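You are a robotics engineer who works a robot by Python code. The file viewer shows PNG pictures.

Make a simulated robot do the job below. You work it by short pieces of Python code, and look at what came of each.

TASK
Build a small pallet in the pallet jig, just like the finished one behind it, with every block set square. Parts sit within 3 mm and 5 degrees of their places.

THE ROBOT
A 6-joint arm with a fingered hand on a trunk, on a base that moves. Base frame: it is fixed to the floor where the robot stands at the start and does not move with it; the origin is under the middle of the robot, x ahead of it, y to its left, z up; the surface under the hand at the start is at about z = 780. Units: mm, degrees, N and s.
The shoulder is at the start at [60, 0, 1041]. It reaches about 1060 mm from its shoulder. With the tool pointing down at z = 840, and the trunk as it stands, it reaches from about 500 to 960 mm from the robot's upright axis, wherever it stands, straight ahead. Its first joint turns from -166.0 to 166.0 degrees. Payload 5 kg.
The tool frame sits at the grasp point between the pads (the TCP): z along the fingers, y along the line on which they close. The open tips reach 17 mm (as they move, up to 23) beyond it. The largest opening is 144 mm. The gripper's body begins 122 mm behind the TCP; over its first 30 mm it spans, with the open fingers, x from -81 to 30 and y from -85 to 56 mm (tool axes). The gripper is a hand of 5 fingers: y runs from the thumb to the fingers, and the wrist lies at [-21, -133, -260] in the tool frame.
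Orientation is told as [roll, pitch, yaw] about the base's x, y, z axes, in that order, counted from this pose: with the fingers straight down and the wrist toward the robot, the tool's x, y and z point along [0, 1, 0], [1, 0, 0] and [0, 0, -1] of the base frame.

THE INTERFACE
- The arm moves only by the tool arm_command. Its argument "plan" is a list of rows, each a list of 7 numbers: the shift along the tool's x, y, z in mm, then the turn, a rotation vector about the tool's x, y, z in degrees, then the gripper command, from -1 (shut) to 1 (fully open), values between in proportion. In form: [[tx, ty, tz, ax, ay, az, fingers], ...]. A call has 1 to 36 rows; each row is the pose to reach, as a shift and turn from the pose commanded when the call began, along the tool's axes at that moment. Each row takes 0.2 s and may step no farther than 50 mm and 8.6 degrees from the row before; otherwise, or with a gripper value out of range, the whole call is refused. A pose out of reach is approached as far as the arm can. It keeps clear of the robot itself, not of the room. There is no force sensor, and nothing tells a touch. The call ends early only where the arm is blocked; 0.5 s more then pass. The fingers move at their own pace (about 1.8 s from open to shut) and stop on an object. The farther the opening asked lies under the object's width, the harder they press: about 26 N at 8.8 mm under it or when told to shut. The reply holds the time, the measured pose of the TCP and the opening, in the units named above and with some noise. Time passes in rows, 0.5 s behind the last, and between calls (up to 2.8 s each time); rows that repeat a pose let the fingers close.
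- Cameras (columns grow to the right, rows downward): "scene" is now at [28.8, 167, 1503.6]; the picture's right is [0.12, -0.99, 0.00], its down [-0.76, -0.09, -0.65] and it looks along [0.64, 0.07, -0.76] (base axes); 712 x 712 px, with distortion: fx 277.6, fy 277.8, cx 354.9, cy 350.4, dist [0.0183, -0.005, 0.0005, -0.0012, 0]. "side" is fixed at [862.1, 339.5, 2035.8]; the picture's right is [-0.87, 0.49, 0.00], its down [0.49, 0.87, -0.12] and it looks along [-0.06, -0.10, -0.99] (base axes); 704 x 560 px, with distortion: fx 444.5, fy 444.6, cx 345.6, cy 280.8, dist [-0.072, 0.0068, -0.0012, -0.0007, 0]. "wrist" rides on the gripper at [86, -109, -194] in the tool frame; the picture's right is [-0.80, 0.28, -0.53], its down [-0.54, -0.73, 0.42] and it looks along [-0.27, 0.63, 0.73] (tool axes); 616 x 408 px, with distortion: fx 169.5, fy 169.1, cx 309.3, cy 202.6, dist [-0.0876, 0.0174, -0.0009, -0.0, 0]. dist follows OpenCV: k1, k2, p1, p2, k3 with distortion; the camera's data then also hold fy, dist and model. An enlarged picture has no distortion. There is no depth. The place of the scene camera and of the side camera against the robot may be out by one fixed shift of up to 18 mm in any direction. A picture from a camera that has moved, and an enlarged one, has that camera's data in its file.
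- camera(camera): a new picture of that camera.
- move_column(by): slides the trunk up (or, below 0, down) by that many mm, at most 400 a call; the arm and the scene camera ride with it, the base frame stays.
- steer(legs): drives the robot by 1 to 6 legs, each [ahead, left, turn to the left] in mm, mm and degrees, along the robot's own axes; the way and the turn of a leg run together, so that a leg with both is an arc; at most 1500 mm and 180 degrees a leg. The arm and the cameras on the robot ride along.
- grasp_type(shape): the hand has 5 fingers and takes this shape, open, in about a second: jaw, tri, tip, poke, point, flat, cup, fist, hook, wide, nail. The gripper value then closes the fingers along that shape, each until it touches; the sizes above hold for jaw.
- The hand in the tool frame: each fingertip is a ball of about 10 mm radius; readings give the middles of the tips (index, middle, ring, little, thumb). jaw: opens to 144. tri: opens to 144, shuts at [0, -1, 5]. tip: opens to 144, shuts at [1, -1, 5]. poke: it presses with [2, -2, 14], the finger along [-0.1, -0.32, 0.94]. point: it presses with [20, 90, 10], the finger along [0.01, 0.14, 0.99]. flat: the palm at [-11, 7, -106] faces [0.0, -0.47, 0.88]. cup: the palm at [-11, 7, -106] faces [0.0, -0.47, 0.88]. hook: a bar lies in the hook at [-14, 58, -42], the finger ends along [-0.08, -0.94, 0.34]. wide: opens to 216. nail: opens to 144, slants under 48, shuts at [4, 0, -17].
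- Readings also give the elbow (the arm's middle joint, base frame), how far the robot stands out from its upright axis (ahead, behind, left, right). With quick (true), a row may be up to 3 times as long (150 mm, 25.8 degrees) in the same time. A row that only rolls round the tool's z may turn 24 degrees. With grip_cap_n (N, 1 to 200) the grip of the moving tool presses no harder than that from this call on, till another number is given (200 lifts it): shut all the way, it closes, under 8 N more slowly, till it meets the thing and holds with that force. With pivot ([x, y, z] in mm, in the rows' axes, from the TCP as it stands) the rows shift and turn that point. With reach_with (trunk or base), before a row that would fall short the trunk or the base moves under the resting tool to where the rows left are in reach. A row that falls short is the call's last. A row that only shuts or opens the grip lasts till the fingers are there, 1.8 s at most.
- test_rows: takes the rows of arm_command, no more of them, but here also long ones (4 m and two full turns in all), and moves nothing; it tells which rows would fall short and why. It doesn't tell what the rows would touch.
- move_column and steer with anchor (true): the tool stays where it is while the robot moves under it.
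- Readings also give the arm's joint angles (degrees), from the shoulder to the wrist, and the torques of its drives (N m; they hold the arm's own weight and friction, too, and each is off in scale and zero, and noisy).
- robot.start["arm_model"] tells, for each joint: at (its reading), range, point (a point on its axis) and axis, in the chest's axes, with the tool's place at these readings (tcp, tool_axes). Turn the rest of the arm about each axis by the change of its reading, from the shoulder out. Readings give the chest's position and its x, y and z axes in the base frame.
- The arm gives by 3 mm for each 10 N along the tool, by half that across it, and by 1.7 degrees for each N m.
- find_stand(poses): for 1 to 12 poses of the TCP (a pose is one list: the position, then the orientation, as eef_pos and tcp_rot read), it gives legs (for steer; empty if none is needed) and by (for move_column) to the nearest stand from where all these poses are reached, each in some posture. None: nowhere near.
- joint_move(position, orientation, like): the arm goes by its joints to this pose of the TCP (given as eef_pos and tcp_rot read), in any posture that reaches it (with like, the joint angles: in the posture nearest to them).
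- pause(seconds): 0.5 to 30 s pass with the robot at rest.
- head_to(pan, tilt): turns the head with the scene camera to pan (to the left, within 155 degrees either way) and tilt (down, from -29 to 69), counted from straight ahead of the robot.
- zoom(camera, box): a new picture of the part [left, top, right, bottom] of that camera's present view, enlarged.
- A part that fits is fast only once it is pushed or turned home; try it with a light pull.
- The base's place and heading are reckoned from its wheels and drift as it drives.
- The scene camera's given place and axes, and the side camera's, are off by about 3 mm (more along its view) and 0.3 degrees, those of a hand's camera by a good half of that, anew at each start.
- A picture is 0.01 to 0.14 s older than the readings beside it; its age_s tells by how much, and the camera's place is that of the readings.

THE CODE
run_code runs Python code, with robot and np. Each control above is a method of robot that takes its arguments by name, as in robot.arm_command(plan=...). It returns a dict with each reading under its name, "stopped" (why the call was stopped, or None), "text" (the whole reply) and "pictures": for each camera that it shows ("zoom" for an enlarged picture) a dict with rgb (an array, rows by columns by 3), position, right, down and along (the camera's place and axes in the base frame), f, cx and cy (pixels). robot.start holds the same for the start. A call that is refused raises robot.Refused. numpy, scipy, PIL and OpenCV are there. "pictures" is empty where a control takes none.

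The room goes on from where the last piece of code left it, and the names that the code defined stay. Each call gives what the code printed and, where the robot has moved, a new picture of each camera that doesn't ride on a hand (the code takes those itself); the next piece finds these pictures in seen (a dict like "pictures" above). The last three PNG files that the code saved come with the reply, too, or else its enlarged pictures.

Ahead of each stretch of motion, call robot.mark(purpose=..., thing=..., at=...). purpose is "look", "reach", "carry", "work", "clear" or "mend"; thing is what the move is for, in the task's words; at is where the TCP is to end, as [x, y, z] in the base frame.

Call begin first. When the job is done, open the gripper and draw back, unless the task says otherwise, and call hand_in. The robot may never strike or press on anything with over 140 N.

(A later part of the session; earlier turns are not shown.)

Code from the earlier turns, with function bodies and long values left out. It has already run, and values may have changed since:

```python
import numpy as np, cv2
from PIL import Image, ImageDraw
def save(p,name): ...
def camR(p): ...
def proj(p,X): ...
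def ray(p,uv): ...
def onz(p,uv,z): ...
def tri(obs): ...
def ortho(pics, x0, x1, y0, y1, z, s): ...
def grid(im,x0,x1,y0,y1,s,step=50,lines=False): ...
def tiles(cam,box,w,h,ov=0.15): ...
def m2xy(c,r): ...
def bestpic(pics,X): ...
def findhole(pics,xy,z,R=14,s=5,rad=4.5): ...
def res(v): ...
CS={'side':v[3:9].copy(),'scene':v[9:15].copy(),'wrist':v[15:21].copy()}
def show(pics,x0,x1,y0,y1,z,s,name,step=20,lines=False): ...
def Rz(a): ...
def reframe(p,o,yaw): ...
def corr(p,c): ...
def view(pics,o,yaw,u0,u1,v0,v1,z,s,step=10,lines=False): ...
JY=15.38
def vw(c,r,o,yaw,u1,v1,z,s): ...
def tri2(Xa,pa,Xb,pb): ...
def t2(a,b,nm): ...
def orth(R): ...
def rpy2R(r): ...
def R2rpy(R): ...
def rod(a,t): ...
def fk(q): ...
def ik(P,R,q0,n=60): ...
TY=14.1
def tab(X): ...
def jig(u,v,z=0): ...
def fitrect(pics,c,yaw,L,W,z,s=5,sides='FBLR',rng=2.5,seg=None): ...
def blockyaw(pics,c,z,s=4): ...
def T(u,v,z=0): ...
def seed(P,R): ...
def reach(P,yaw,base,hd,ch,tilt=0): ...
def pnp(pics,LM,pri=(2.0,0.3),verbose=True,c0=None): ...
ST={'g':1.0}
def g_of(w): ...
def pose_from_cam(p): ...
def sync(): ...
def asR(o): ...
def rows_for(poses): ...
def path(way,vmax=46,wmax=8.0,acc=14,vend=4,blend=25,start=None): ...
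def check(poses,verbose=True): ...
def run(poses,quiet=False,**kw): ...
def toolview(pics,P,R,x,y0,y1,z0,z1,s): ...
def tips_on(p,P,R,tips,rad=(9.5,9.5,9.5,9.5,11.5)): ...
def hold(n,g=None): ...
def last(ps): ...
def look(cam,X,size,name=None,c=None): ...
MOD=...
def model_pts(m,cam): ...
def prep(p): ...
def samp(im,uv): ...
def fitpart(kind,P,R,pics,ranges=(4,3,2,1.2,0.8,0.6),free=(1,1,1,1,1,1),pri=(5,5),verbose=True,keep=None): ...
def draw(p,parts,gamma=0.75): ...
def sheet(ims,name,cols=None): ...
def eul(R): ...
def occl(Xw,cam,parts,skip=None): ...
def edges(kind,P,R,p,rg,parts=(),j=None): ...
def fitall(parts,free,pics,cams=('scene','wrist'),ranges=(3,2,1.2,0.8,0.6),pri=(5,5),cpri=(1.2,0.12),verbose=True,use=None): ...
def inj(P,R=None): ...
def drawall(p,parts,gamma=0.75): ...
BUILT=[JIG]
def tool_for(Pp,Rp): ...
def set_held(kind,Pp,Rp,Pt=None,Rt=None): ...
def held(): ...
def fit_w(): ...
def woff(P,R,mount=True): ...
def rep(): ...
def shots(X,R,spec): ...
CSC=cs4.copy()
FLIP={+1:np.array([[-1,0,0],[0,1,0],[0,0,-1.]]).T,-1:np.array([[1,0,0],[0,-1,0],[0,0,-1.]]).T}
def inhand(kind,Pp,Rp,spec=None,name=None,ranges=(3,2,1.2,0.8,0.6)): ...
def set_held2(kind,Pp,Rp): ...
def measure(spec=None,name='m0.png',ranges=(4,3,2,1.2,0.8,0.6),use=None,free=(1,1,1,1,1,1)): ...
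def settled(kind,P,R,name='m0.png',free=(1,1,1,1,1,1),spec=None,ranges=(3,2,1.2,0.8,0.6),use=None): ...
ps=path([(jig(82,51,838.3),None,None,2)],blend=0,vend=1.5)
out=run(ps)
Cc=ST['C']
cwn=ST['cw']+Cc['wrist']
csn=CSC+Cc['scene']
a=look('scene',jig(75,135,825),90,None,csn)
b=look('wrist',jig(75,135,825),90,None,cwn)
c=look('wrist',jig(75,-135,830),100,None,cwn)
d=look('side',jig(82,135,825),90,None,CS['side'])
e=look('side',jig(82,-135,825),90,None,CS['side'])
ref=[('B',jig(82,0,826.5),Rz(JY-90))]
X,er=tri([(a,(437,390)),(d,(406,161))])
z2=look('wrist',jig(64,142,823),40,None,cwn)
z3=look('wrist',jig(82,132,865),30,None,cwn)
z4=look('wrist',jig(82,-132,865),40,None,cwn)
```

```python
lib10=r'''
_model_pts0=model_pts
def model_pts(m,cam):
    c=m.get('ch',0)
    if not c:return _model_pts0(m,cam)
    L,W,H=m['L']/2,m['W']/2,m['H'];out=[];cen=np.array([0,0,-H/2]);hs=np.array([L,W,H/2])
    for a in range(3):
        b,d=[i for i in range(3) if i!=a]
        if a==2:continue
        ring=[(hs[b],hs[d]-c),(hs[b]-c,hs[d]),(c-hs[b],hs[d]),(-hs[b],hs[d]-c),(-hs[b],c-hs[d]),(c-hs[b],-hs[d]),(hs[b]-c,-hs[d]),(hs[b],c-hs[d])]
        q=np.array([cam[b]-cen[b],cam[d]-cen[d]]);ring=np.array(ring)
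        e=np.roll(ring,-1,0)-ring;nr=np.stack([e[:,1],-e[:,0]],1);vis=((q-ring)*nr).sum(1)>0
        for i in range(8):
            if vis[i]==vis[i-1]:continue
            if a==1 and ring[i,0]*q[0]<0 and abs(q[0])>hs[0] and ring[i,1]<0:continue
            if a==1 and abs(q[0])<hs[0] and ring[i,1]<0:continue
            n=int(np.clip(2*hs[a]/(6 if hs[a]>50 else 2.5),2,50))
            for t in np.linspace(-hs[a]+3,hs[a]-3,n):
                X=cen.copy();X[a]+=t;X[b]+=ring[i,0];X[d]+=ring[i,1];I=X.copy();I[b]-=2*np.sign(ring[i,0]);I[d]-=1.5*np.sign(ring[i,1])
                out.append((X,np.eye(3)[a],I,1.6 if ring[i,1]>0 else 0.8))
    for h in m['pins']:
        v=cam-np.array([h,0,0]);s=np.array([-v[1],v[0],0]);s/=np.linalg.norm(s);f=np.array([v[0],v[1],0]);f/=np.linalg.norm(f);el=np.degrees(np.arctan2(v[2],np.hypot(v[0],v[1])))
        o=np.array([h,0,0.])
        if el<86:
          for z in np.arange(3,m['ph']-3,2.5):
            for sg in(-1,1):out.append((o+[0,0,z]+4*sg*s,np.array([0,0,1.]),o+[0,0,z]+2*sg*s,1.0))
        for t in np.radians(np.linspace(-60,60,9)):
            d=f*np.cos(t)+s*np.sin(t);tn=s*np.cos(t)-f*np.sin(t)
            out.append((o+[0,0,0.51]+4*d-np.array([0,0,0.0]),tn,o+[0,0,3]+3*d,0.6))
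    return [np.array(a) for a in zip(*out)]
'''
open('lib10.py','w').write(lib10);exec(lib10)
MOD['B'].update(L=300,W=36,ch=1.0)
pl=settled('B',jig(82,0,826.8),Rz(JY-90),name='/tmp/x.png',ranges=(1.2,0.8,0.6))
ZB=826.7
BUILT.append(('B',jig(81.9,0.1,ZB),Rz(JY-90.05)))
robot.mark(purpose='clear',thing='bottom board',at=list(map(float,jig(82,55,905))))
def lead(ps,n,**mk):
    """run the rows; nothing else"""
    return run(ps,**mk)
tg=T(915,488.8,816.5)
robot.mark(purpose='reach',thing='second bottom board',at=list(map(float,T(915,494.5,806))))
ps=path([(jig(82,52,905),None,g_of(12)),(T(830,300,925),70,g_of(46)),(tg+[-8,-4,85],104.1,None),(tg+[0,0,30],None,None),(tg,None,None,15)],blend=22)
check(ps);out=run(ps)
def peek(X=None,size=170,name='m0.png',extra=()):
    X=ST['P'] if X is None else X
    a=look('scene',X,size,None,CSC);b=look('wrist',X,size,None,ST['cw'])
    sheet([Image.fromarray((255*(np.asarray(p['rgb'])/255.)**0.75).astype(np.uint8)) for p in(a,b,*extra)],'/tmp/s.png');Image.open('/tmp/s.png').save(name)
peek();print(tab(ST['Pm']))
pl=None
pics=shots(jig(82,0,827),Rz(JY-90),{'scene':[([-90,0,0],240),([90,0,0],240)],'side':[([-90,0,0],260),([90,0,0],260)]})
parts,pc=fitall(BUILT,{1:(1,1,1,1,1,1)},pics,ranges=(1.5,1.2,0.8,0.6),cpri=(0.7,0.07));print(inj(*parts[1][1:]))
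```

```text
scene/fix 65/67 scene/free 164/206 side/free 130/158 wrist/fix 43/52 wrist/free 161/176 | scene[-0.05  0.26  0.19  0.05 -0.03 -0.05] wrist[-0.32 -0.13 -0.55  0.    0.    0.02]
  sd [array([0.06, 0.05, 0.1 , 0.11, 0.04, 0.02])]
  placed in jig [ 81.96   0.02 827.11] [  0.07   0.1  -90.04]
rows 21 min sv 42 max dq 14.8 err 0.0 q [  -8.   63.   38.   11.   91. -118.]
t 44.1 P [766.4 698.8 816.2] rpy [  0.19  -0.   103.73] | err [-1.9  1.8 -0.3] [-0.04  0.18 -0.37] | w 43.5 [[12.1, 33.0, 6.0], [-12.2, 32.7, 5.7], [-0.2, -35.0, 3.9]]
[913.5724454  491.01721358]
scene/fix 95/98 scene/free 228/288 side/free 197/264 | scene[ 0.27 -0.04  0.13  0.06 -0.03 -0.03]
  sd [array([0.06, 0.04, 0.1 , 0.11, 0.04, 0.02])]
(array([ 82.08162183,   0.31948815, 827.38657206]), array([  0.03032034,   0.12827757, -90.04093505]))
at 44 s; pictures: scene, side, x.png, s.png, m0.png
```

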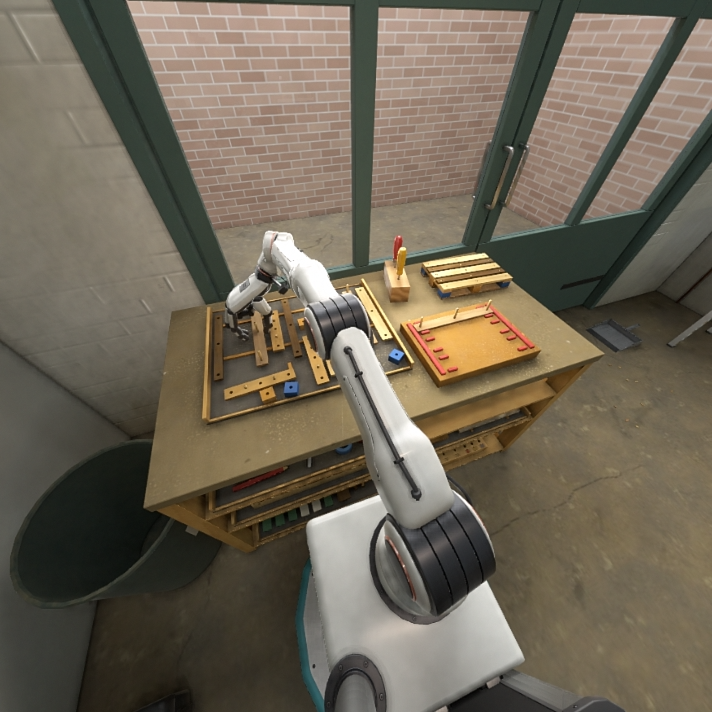

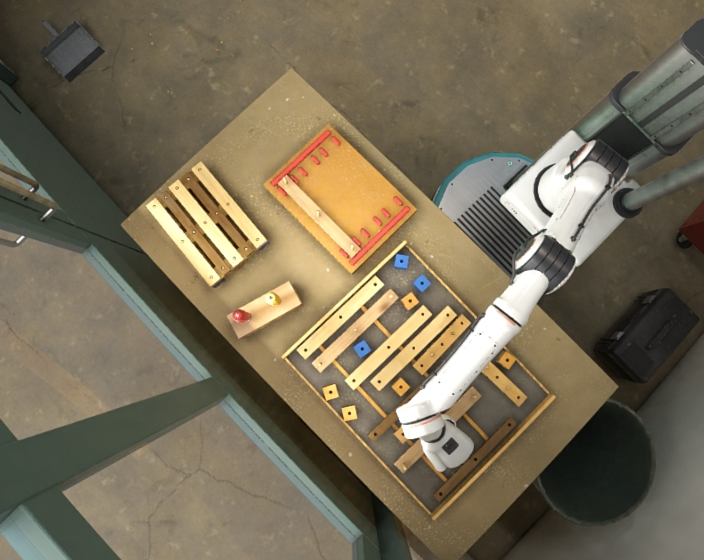

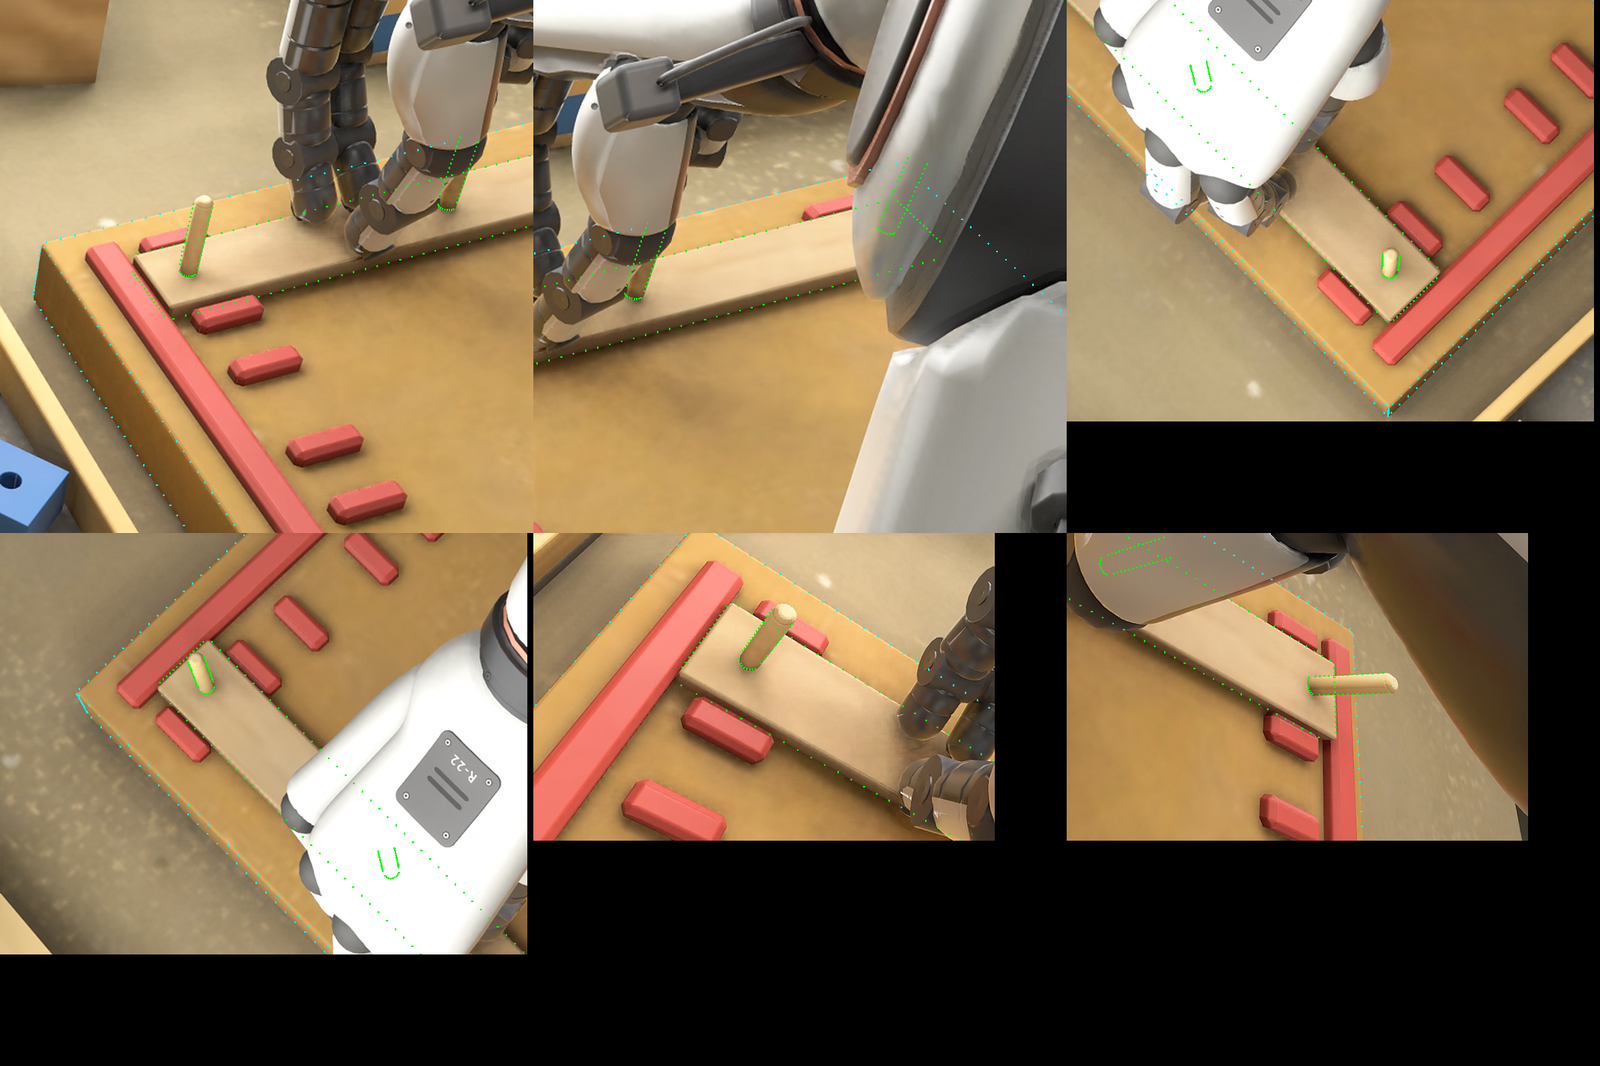

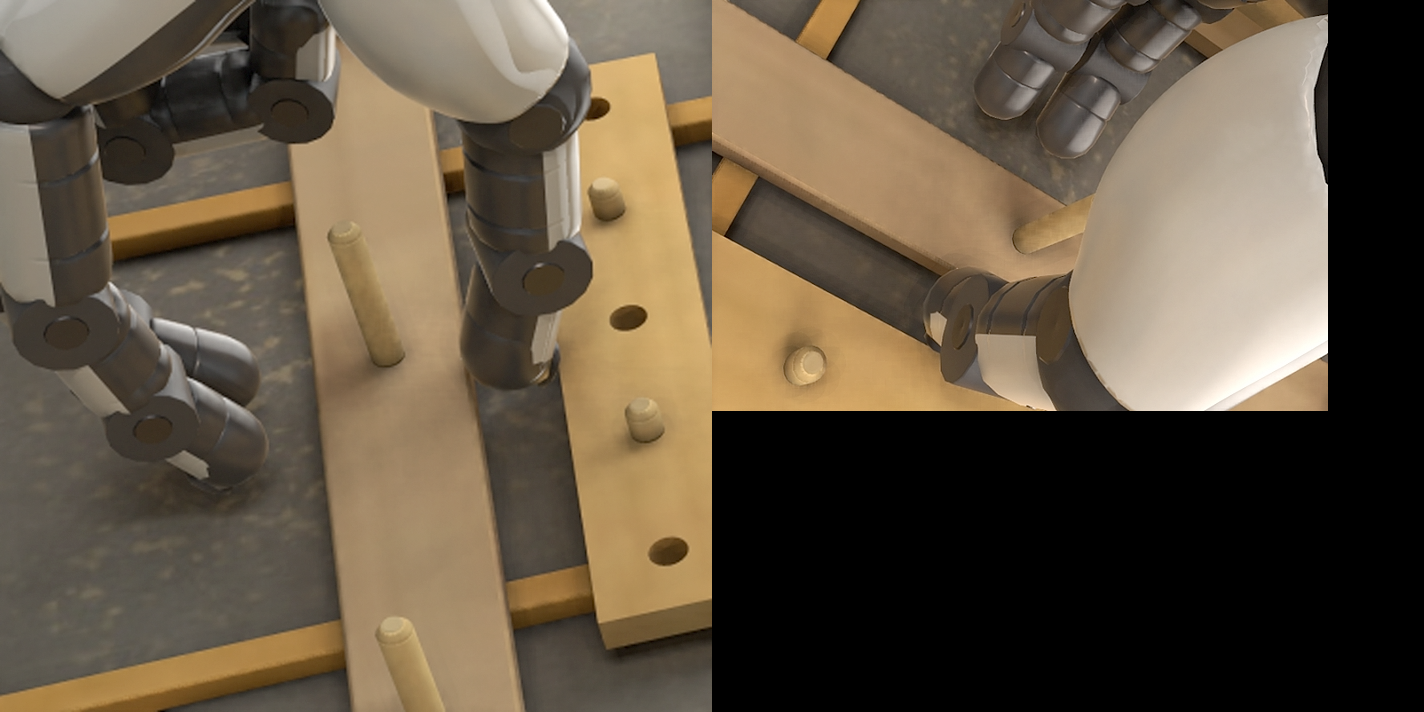

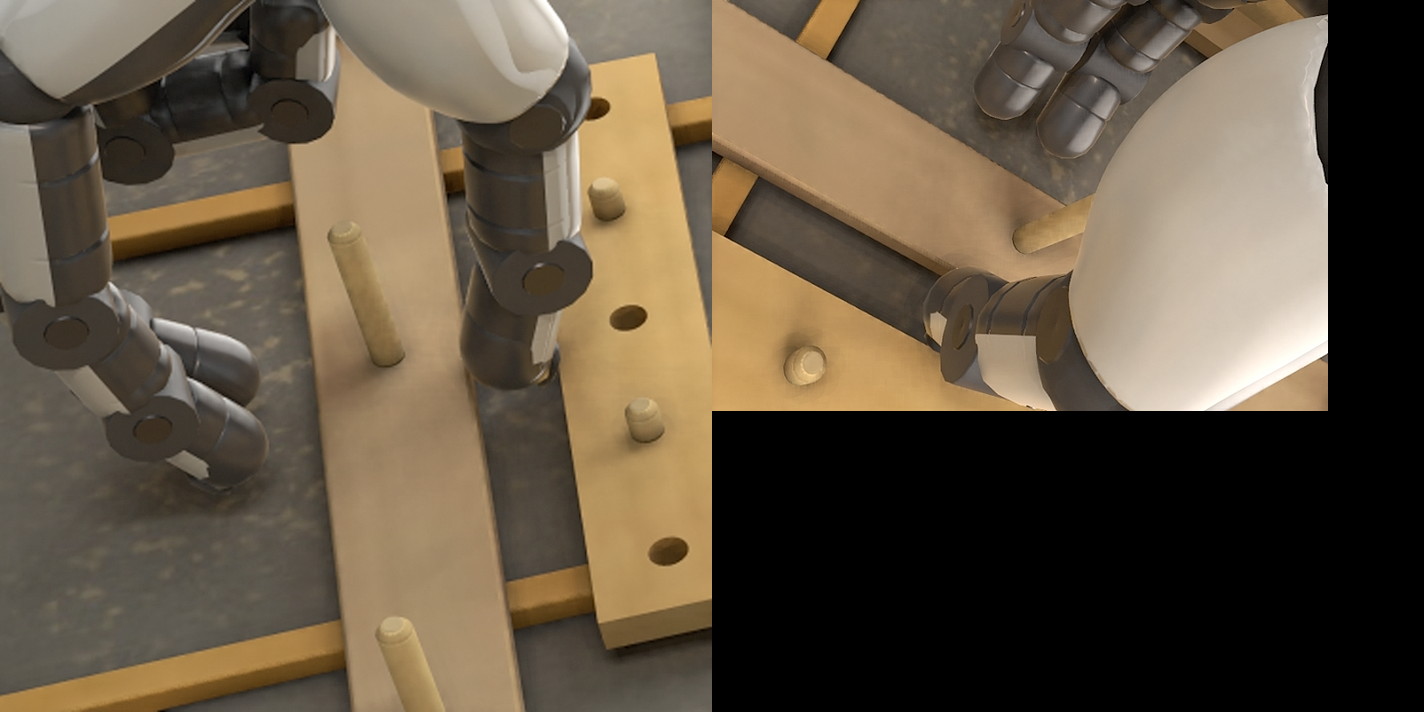

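```python
def sheetI(ims,cols=None,wmax=1600):
    cols=cols or len(ims);w=max(i.size[0] for i in ims);rows=-(-len(ims)//cols);hs=[max(i.size[1] for i in ims[r*cols:(r+1)*cols]) for r in range(rows)]
    S=Image.new('RGB',(w*cols,sum(hs)))
    for k,i in enumerate(ims):S.paste(i,(k%cols*w,sum(hs[:k//cols])))
    s=min(1,wmax/S.size[0]);return S.resize((int(S.size[0]*s),int(S.size[1]*s)),Image.LANCZOS)
def gam(p,g=0.75): return Image.fromarray((255*(np.asarray(p['rgb'])/255.)**g).astype(np.uint8))
def peek(X=None,size=170,name='m0.png',side=False):
    X=ST['Pm'] if X is None else X
    ps_=[look('scene',X,size,None,CSC),look('wrist',X,size,None,ST['cw'])]+([look('side',X,size*1.3,None,CS['side'])] if side else [])
    sheetI([gam(p) for p in ps_],wmax=1500 if side else 1100).save(name)
def _spec(L): return {'scene':[([-L*.6,0,-10],240),([L*.6,0,-10],240)],'side':[([-L*.6,0,0],260),([L*.6,0,0],260)],'wrist':[([-L*.8,0,-5],170),([L*.8,0,-5],200)]} if L>30 else {'scene':[([0,0,-20],220)],'side':[([0,0,0],260)],'wrist':[([0,0,-20],150)]}
def fit_one(kind,P,R,name='m0.png',spec=None,ranges=(3,2,1.2,0.8,0.6),use=None,free=(1,1,1,1,1,1),tag='part'):
    pics=shots(P,R,spec or _spec(MOD[kind]['L']/2));n=len(BUILT)
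    parts,pc=fitall(BUILT+[(kind,P,R)],{n:free},pics,ranges=ranges,use=use,cpri=(0.7,0.07))
    q,e=inj(*parts[-1][1:]);print('  ',tag,'in jig',q.round(2),e.round(2));ST['pc']=pc
    if name:sheetI([drawall(p,parts) for c in pc for p in pc[c]],3,1400).save(name)
    return parts[-1]
def measure(name='m0.png',ranges=(4,3,2,1.2,0.8,0.6),shift=True,**kw):
    k,P,R=held();k,P,R=fit_one(k,P+(ST['Pm']-ST['P'])*shift,R,name,ranges=ranges,tag='held',**kw);set_held(k,P,R);return P,R
def settled(kind,P,R,name='m0.png',**kw): return fit_one(kind,P,R,name,tag='placed',**kw)
def inhand(kind,Pp,Rp,spec=None,name=None,ranges=(4,3,2,1.2,0.8,0.6),cams=('wrist','scene','side')):
    Pm,Rm=ST['Pm'],ST['Rm'];L=MOD[kind]['L']/2
    sp=_spec(L);pics=shots(Pp,Rp,{c:sp[c] for c in cams})
    parts,pc=fitall([(kind,Pp,Rp)],{0:(1,1,1,1,1,1)},pics,cams=('wrist',) if len(cams)>1 else (),ranges=ranges,cpri=(0.6,0.05),verbose=True)
    k,P,R=parts[0];sg=1 if (Rm.T@R)[0,0]<0 else -1
    print('  in tool',(Rm.T@(P-Pm)).round(2),'rot',eul(FLIP[sg]@Rm.T@R).round(2))
    if name:sheetI([drawall(p,parts) for c in pc for p in pc[c]],3,1400).save(name)
    return P,R
def rebase(): ST['P']=ST['Pm'].copy()
ZB=827.0;BUILT[1]=('B',jig(82.0,0.1,ZB),Rz(JY-90.04))
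rebase()
ps=path([(T(915,499,816),None,None,5)],blend=0,vend=3)
ps+=path([(T(915,495.5,812.5),None,None,4),(T(915,495.2,805.0),None,None,4)],start=ps[-1],blend=1,vend=2)
out=run(ps);print(out['joint torques'],tab(ST['Pm']))
peek()
```

```text
t 45.5 P [767.1 701.9 806. ] rpy [  0.23  -0.01 103.74] | err [ 0.4 -1.3  1. ] [-0.04  0.22 -0.36] | w 43.6 [[12.1, 33.0, 6.0], [-12.2, 32.7, 5.7], [-0.1, -33.8, 5.0]]
[-0.69, -39.04, 0.87, -15.43, 2.26, 0.9, 0.06] [915.02499314 493.8458428 ]
at 46 s; pictures: scene, side, m0.png
```

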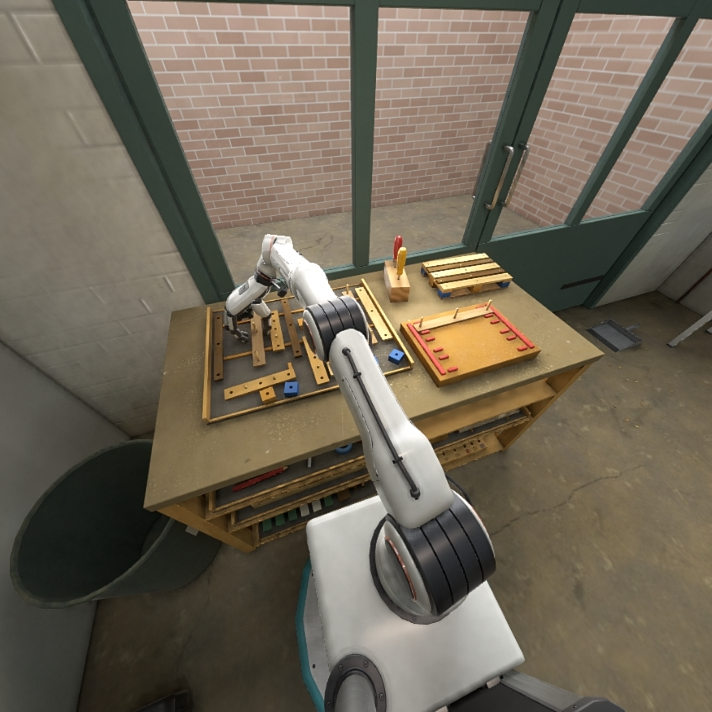

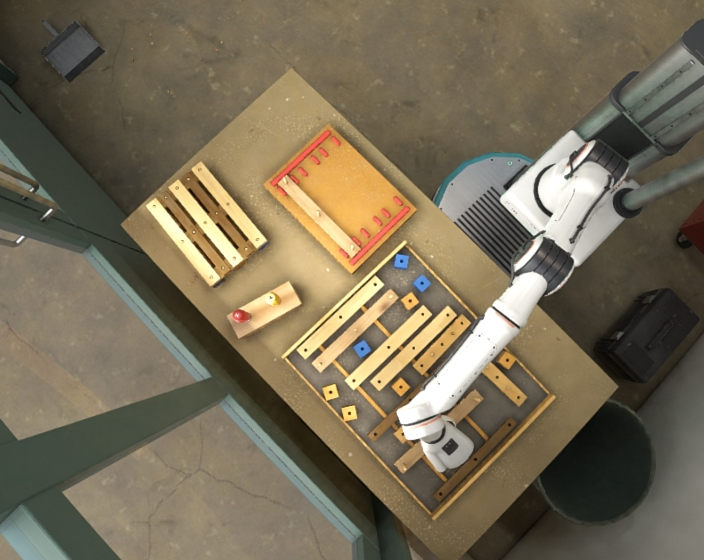

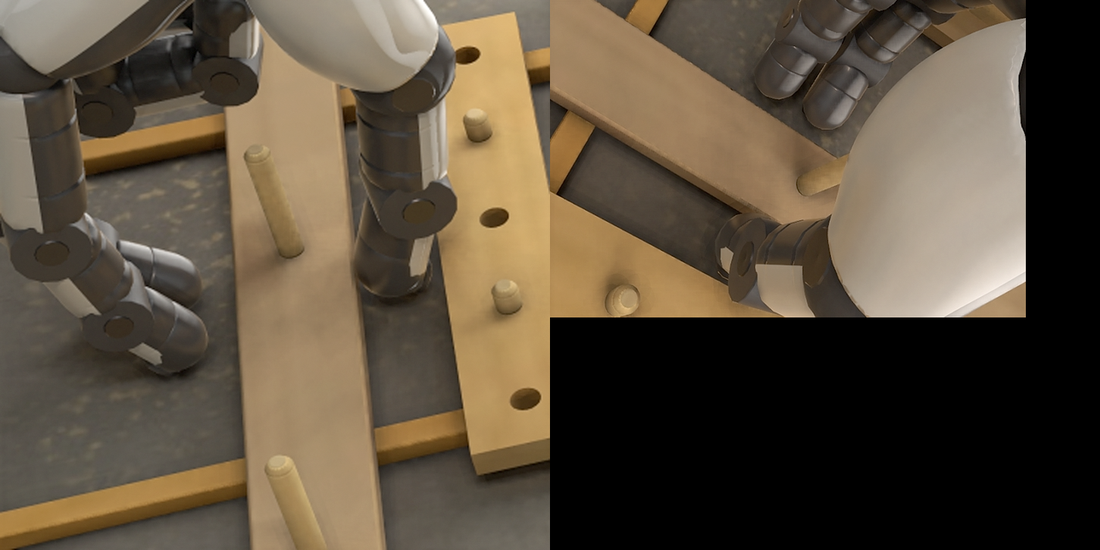

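```python
def shut(): return run(hold(2,-1.0))
out=shut()
Pb,Rb=inhand('B',T(925,494,805.2),Rz(TY),name='m0.png')
```

```text
t 46.4 P [766.2 702.4 807.1] rpy [  0.1    0.16 103.71] | err [-0.6 -0.8  2.1] [-0.18  0.06 -0.39] | w 30.0 [[13.1, 23.6, 5.5], [-11.3, 22.5, 6.0], [0.3, -30.7, 4.3]]
wrist/free 103/132 scene/free 186/221 side/free 120/167 | wrist[ 1.35  0.51 -0.17  0.01 -0.02 -0.04]
  sd [array([0.05, 0.06, 0.13, 0.12, 0.06, 0.03])]
  in tool [-12.39  -3.34   2.89] rot [-0.22  0.13 -1.35]
at 46 s; pictures: scene, side, m0.png
```

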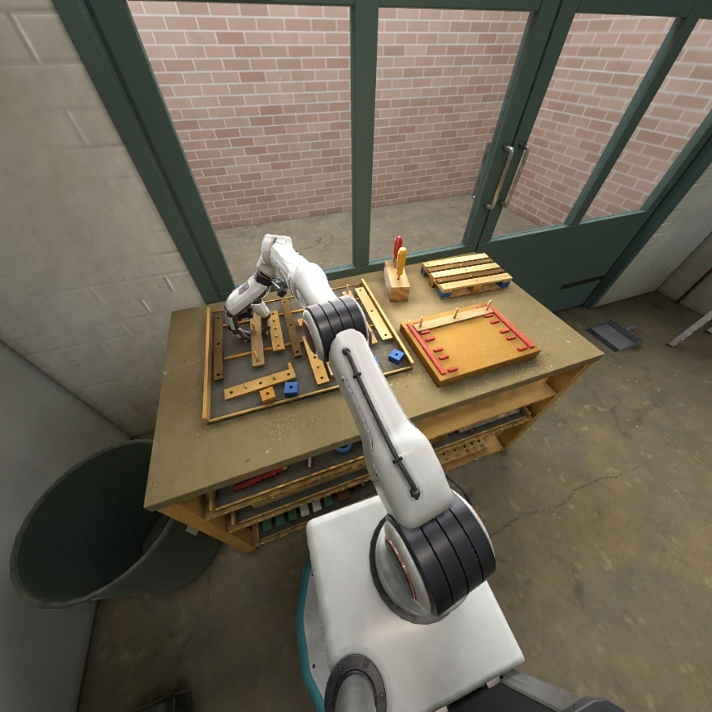

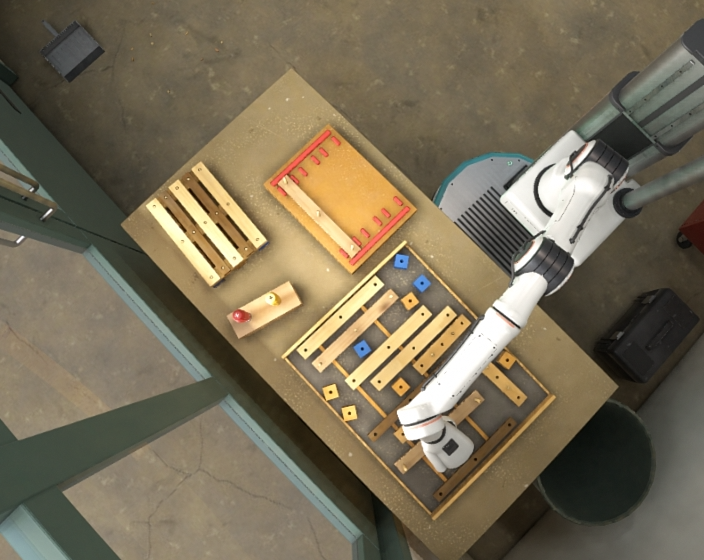

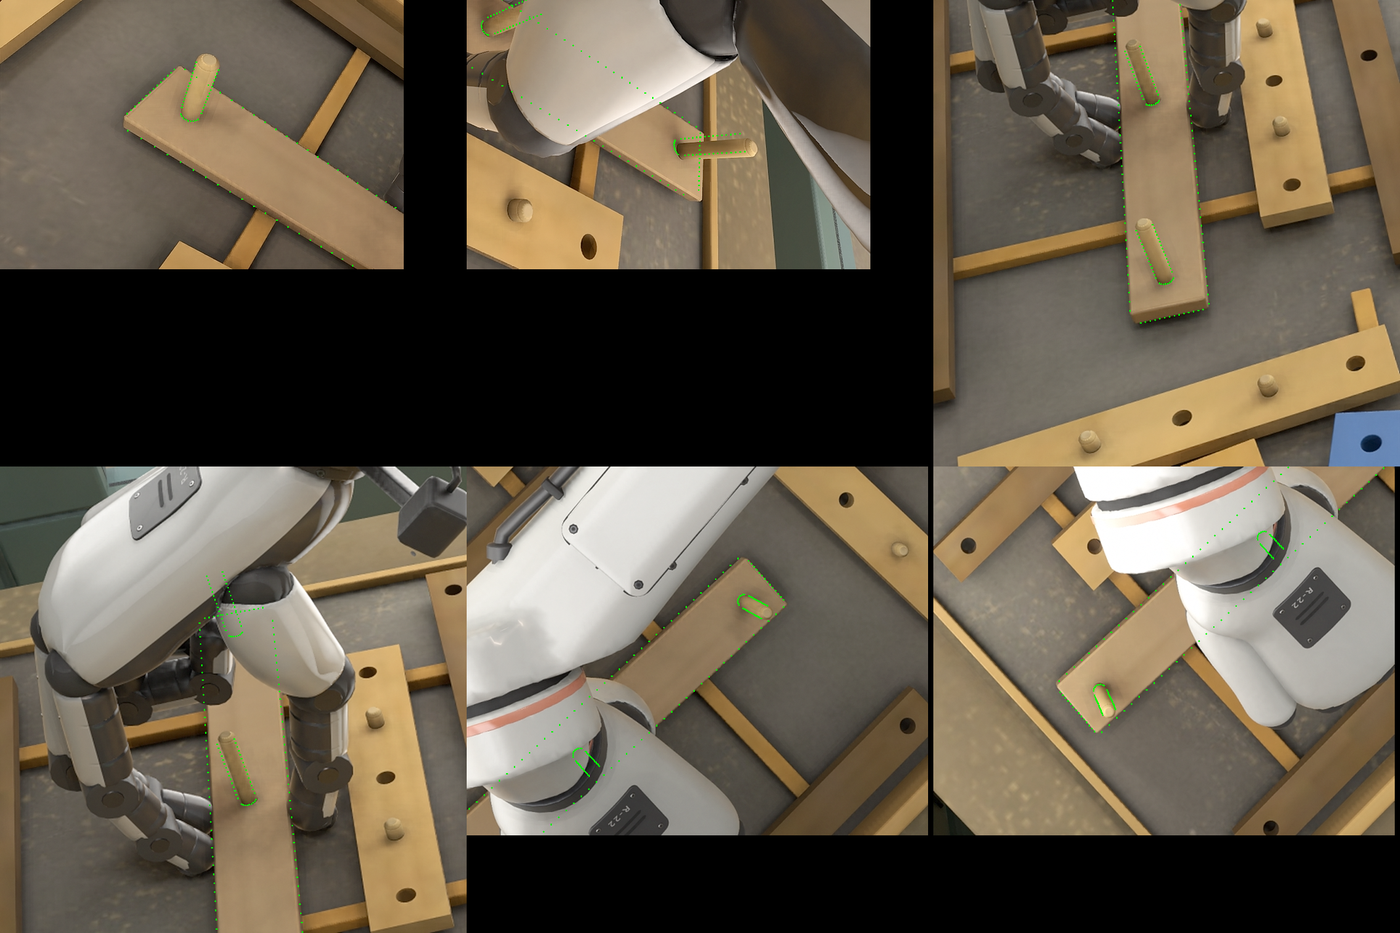

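```python
robot.mark(purpose='carry',thing='second bottom board',at=list(map(float,jig(0,12,836))))
ps=path([(ST['P']+[0,0,18],None,None,8)],blend=0);out=run(ps)
Pb,Rb=inhand('B',Pb+[0,0,17],Rb,name=None)
peek(size=130)
```

```text
t 47.5 P [767.4 702.7 824.2] rpy [  0.12  -0.07 103.74] | err [ 0.7 -0.5  1.2] [ 0.04  0.13 -0.36] | w 27.5 [[13.5, 23.3, 6.1], [-13.0, 22.5, 5.3], [-1.0, -28.0, 4.3]]
wrist/free 148/176 scene/free 219/273 side/free 155/181 | wrist[ 0.06  0.03 -0.28 -0.01 -0.    0.01]
  sd [array([0.04, 0.04, 0.09, 0.09, 0.04, 0.02])]
  in tool [-11.3   -3.     1.81] rot [-0.52  0.05 -0.26]
at 48 s; pictures: scene, side, m0.png
```

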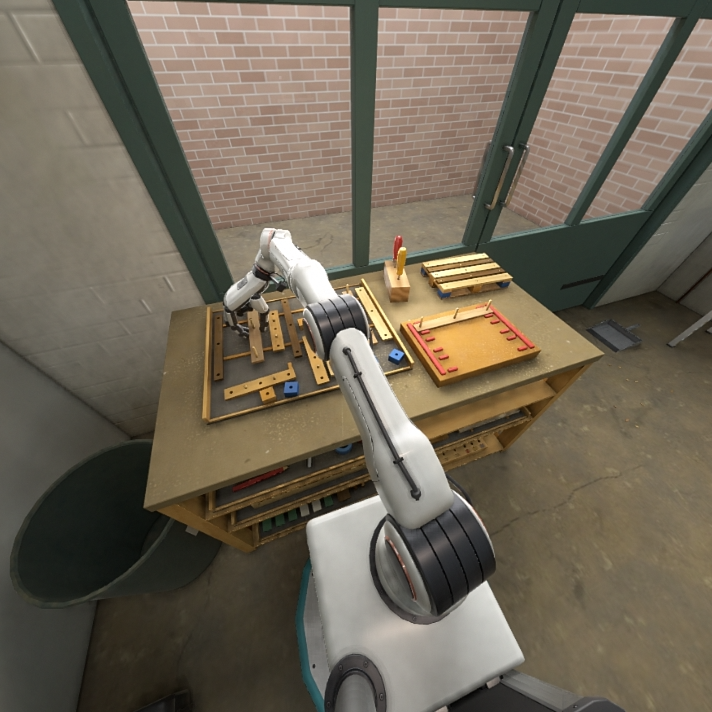

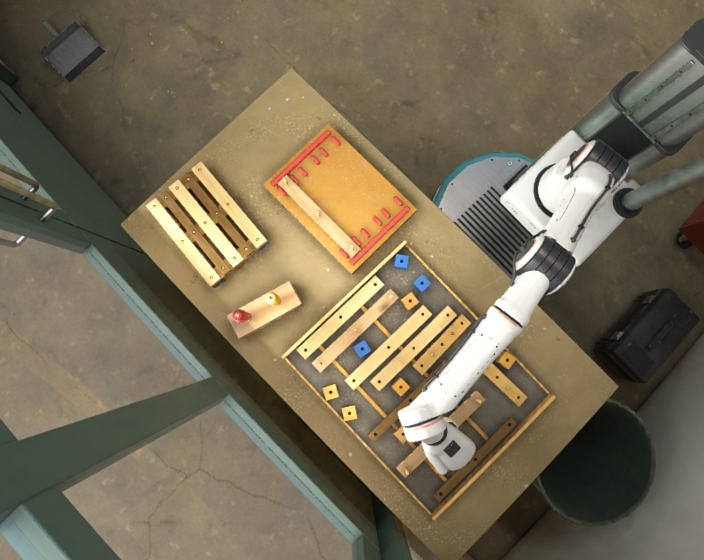

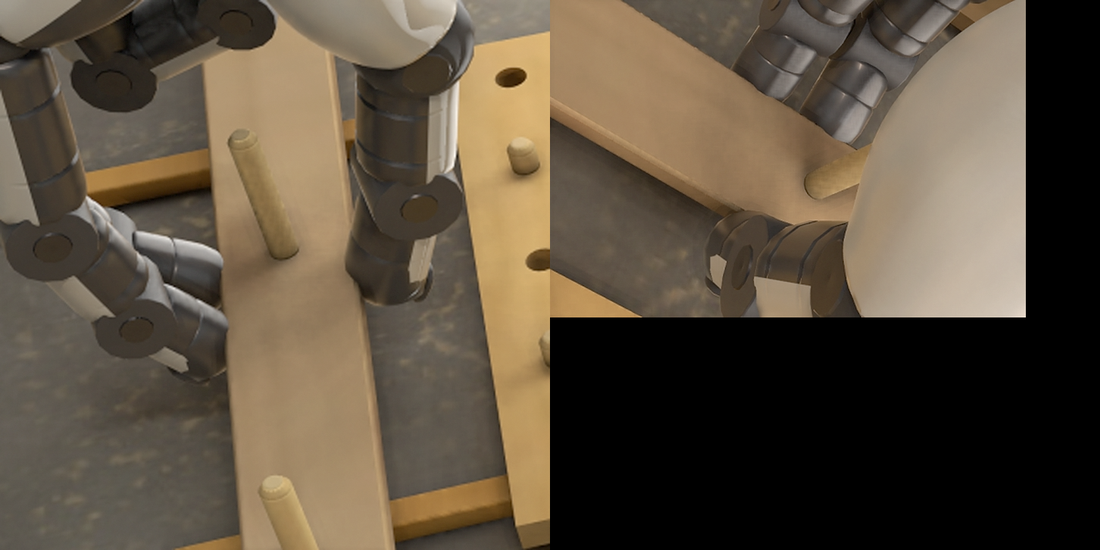

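```python
set_held2('B',Pb,Rb)
Pt,Rt=tool_for(jig(0,0,840),Rz(JY-90));print(Pt,R2rpy(Rt))
ps=path([(T(890,490,880),None,None),(T(730,200,905),45,None),(Pt+[0,0,58],Rt,None),(Pt,Rt,None,20)],blend=35,vmax=42,wmax=7.5,acc=12)
check(ps);out=run(ps)
Pb,Rb=measure()
```

```text
[698.97705214  12.85506074 841.82571081] [-0.17876957 -0.4504632  16.00938354]
rows 24 min sv 49 max dq 13.7 err 0.0 q [ 52.  27.  96.  34.  50. -98.]
t 53.6 P [701.8   9.5 842.1] rpy [-0.07 -0.15 15.7 ] | err [ 2.8 -3.3  0.3] [ 0.02  0.32 -0.31] | w 27.4 [[13.5, 23.3, 6.1], [-13.0, 22.5, 5.3], [-1.0, -28.0, 4.3]]
scene/fix 205/257 scene/free 257/286 side/free 137/166 wrist/fix 90/102 wrist/free 172/184 | scene[-0.48  0.43  0.44  0.05 -0.03 -0.04] wrist[-0.72  1.04 -0.08  0.1  -0.    0.03]
  sd [array([0.04, 0.04, 0.08, 0.09, 0.03, 0.02])]
   held in jig [  1.56  -2.37 840.79] [  0.08   0.24 -90.34]
at 54 s; pictures: scene, side, m0.png
```

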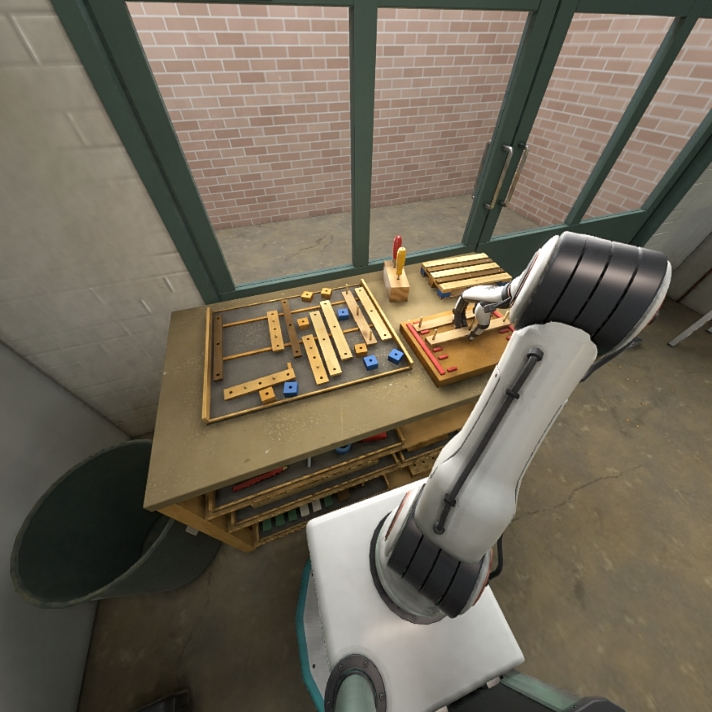

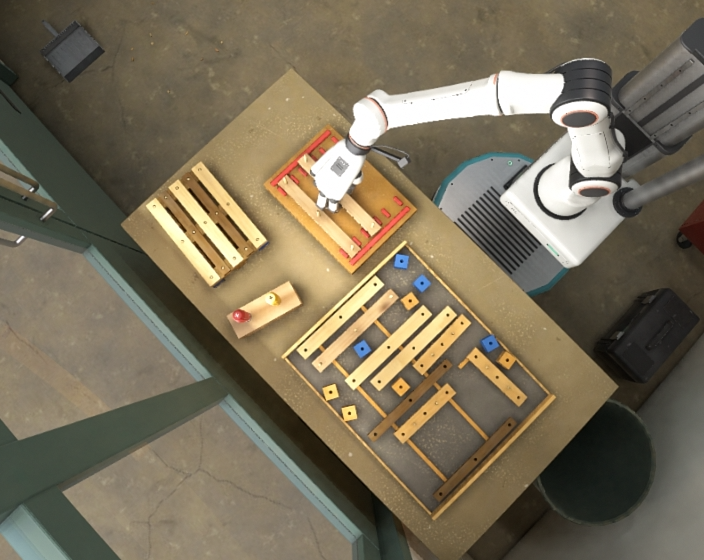

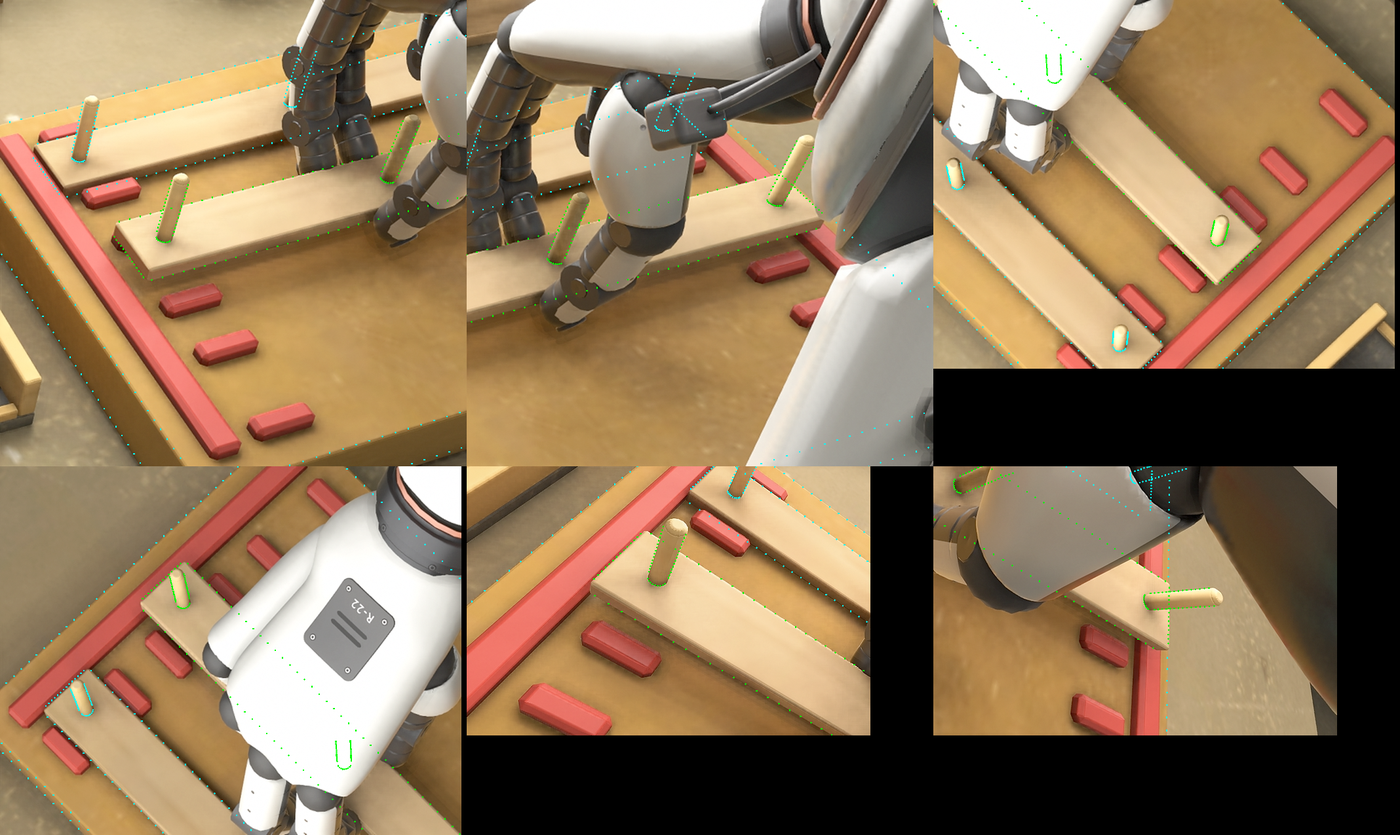

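```python
Pt,Rt=tool_for(jig(0,0,833.6),Rz(JY-90));print(Pt,R2rpy(Rt))
ps=path([(Pt+[0,0,4],Rt,None,5),(Pt,Rt,None,3)],blend=1,vend=2)
out=run(ps)
Pb,Rb=measure(name=None,shift=False)
```

```text
[696.76482006  14.71846793 834.57423724] [-0.41825514 -0.36970167 16.35189885]
t 54.5 P [699.4  12.8 836. ] rpy [-0.26 -0.3  16.02] | err [ 2.6 -1.9  1.4] [ 0.13  0.11 -0.33] | w 27.4 [[13.5, 23.3, 6.1], [-13.0, 22.5, 5.3], [-1.0, -28.0, 4.3]]
scene/fix 217/265 scene/free 242/277 side/free 162/182 wrist/fix 82/88 wrist/free 166/180 | scene[-0.47  0.36  0.46  0.05 -0.02 -0.03] wrist[-0.34  0.53 -0.62 -0.01 -0.01  0.03]
  sd [array([0.04, 0.04, 0.08, 0.09, 0.03, 0.02])]
   held in jig [  0.41   0.49 834.17] [  0.13  -0.1  -89.95]
at 55 s; pictures: scene, side, 478_zoom.png, 480_zoom.png, 482_zoom.png
```

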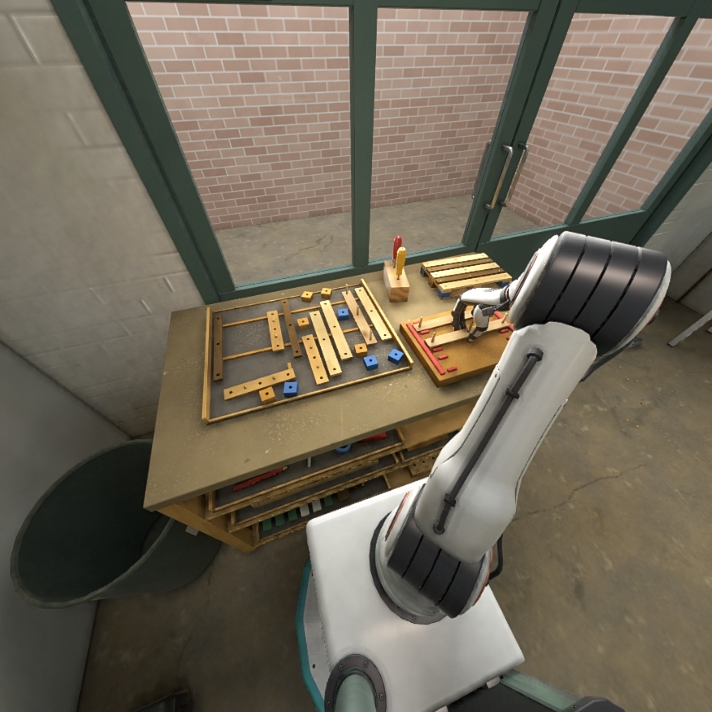

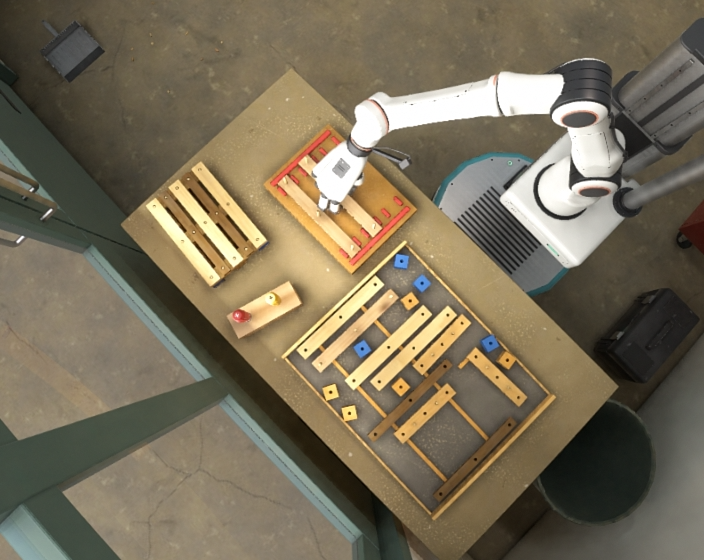

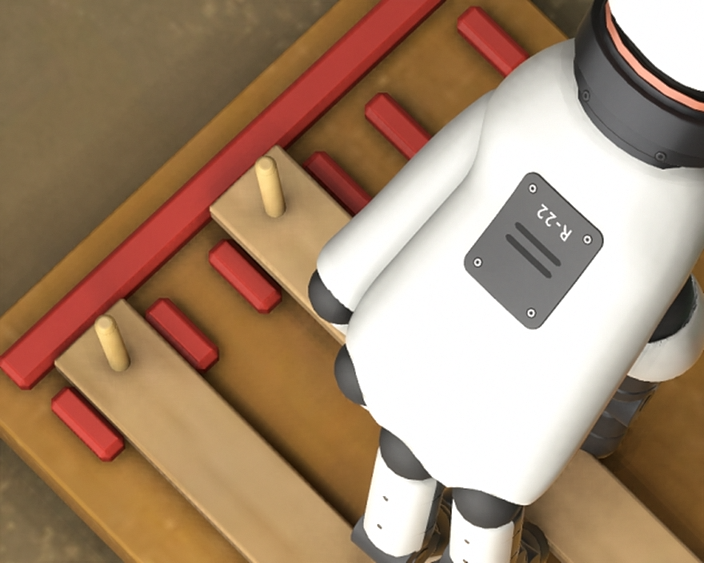

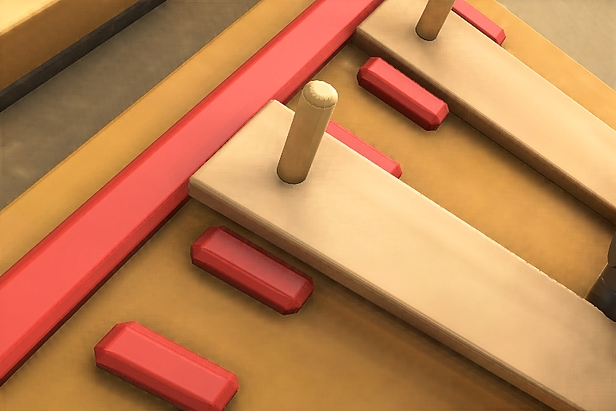

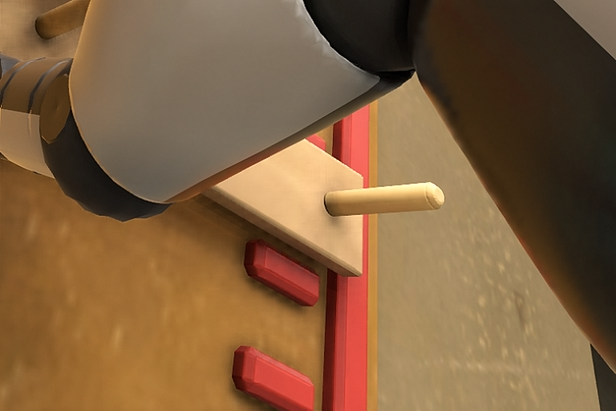

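```python
robot.mark(purpose='clear',thing='second bottom board',at=list(map(float,ST['P'])))
out=run(hold(2,g_of(43)))
pl=settled('B',jig(0,0,ZB),Rz(JY-90))
```

```text
t 56.2 P [699.4  12.9 835.6] rpy [-0.26 -0.25 16.04] | err [ 2.7 -1.9  1.1] [ 0.12  0.16 -0.31] | w 48.0 [[13.4, 32.0, 5.2], [-12.4, 32.2, 5.1], [0.8, -35.5, 4.6]]
scene/fix 220/267 scene/free 241/266 side/free 148/170 wrist/fix 71/79 wrist/free 172/182 | scene[-0.4   0.21  0.44  0.06 -0.02 -0.02] wrist[-0.24  0.57 -0.8   0.01  0.01  0.01]
  sd [array([0.04, 0.04, 0.08, 0.09, 0.03, 0.02])]
   placed in jig [ -0.19   0.41 826.6 ] [  0.33  -0.05 -89.95]
at 56 s; pictures: scene, side, m0.png
```

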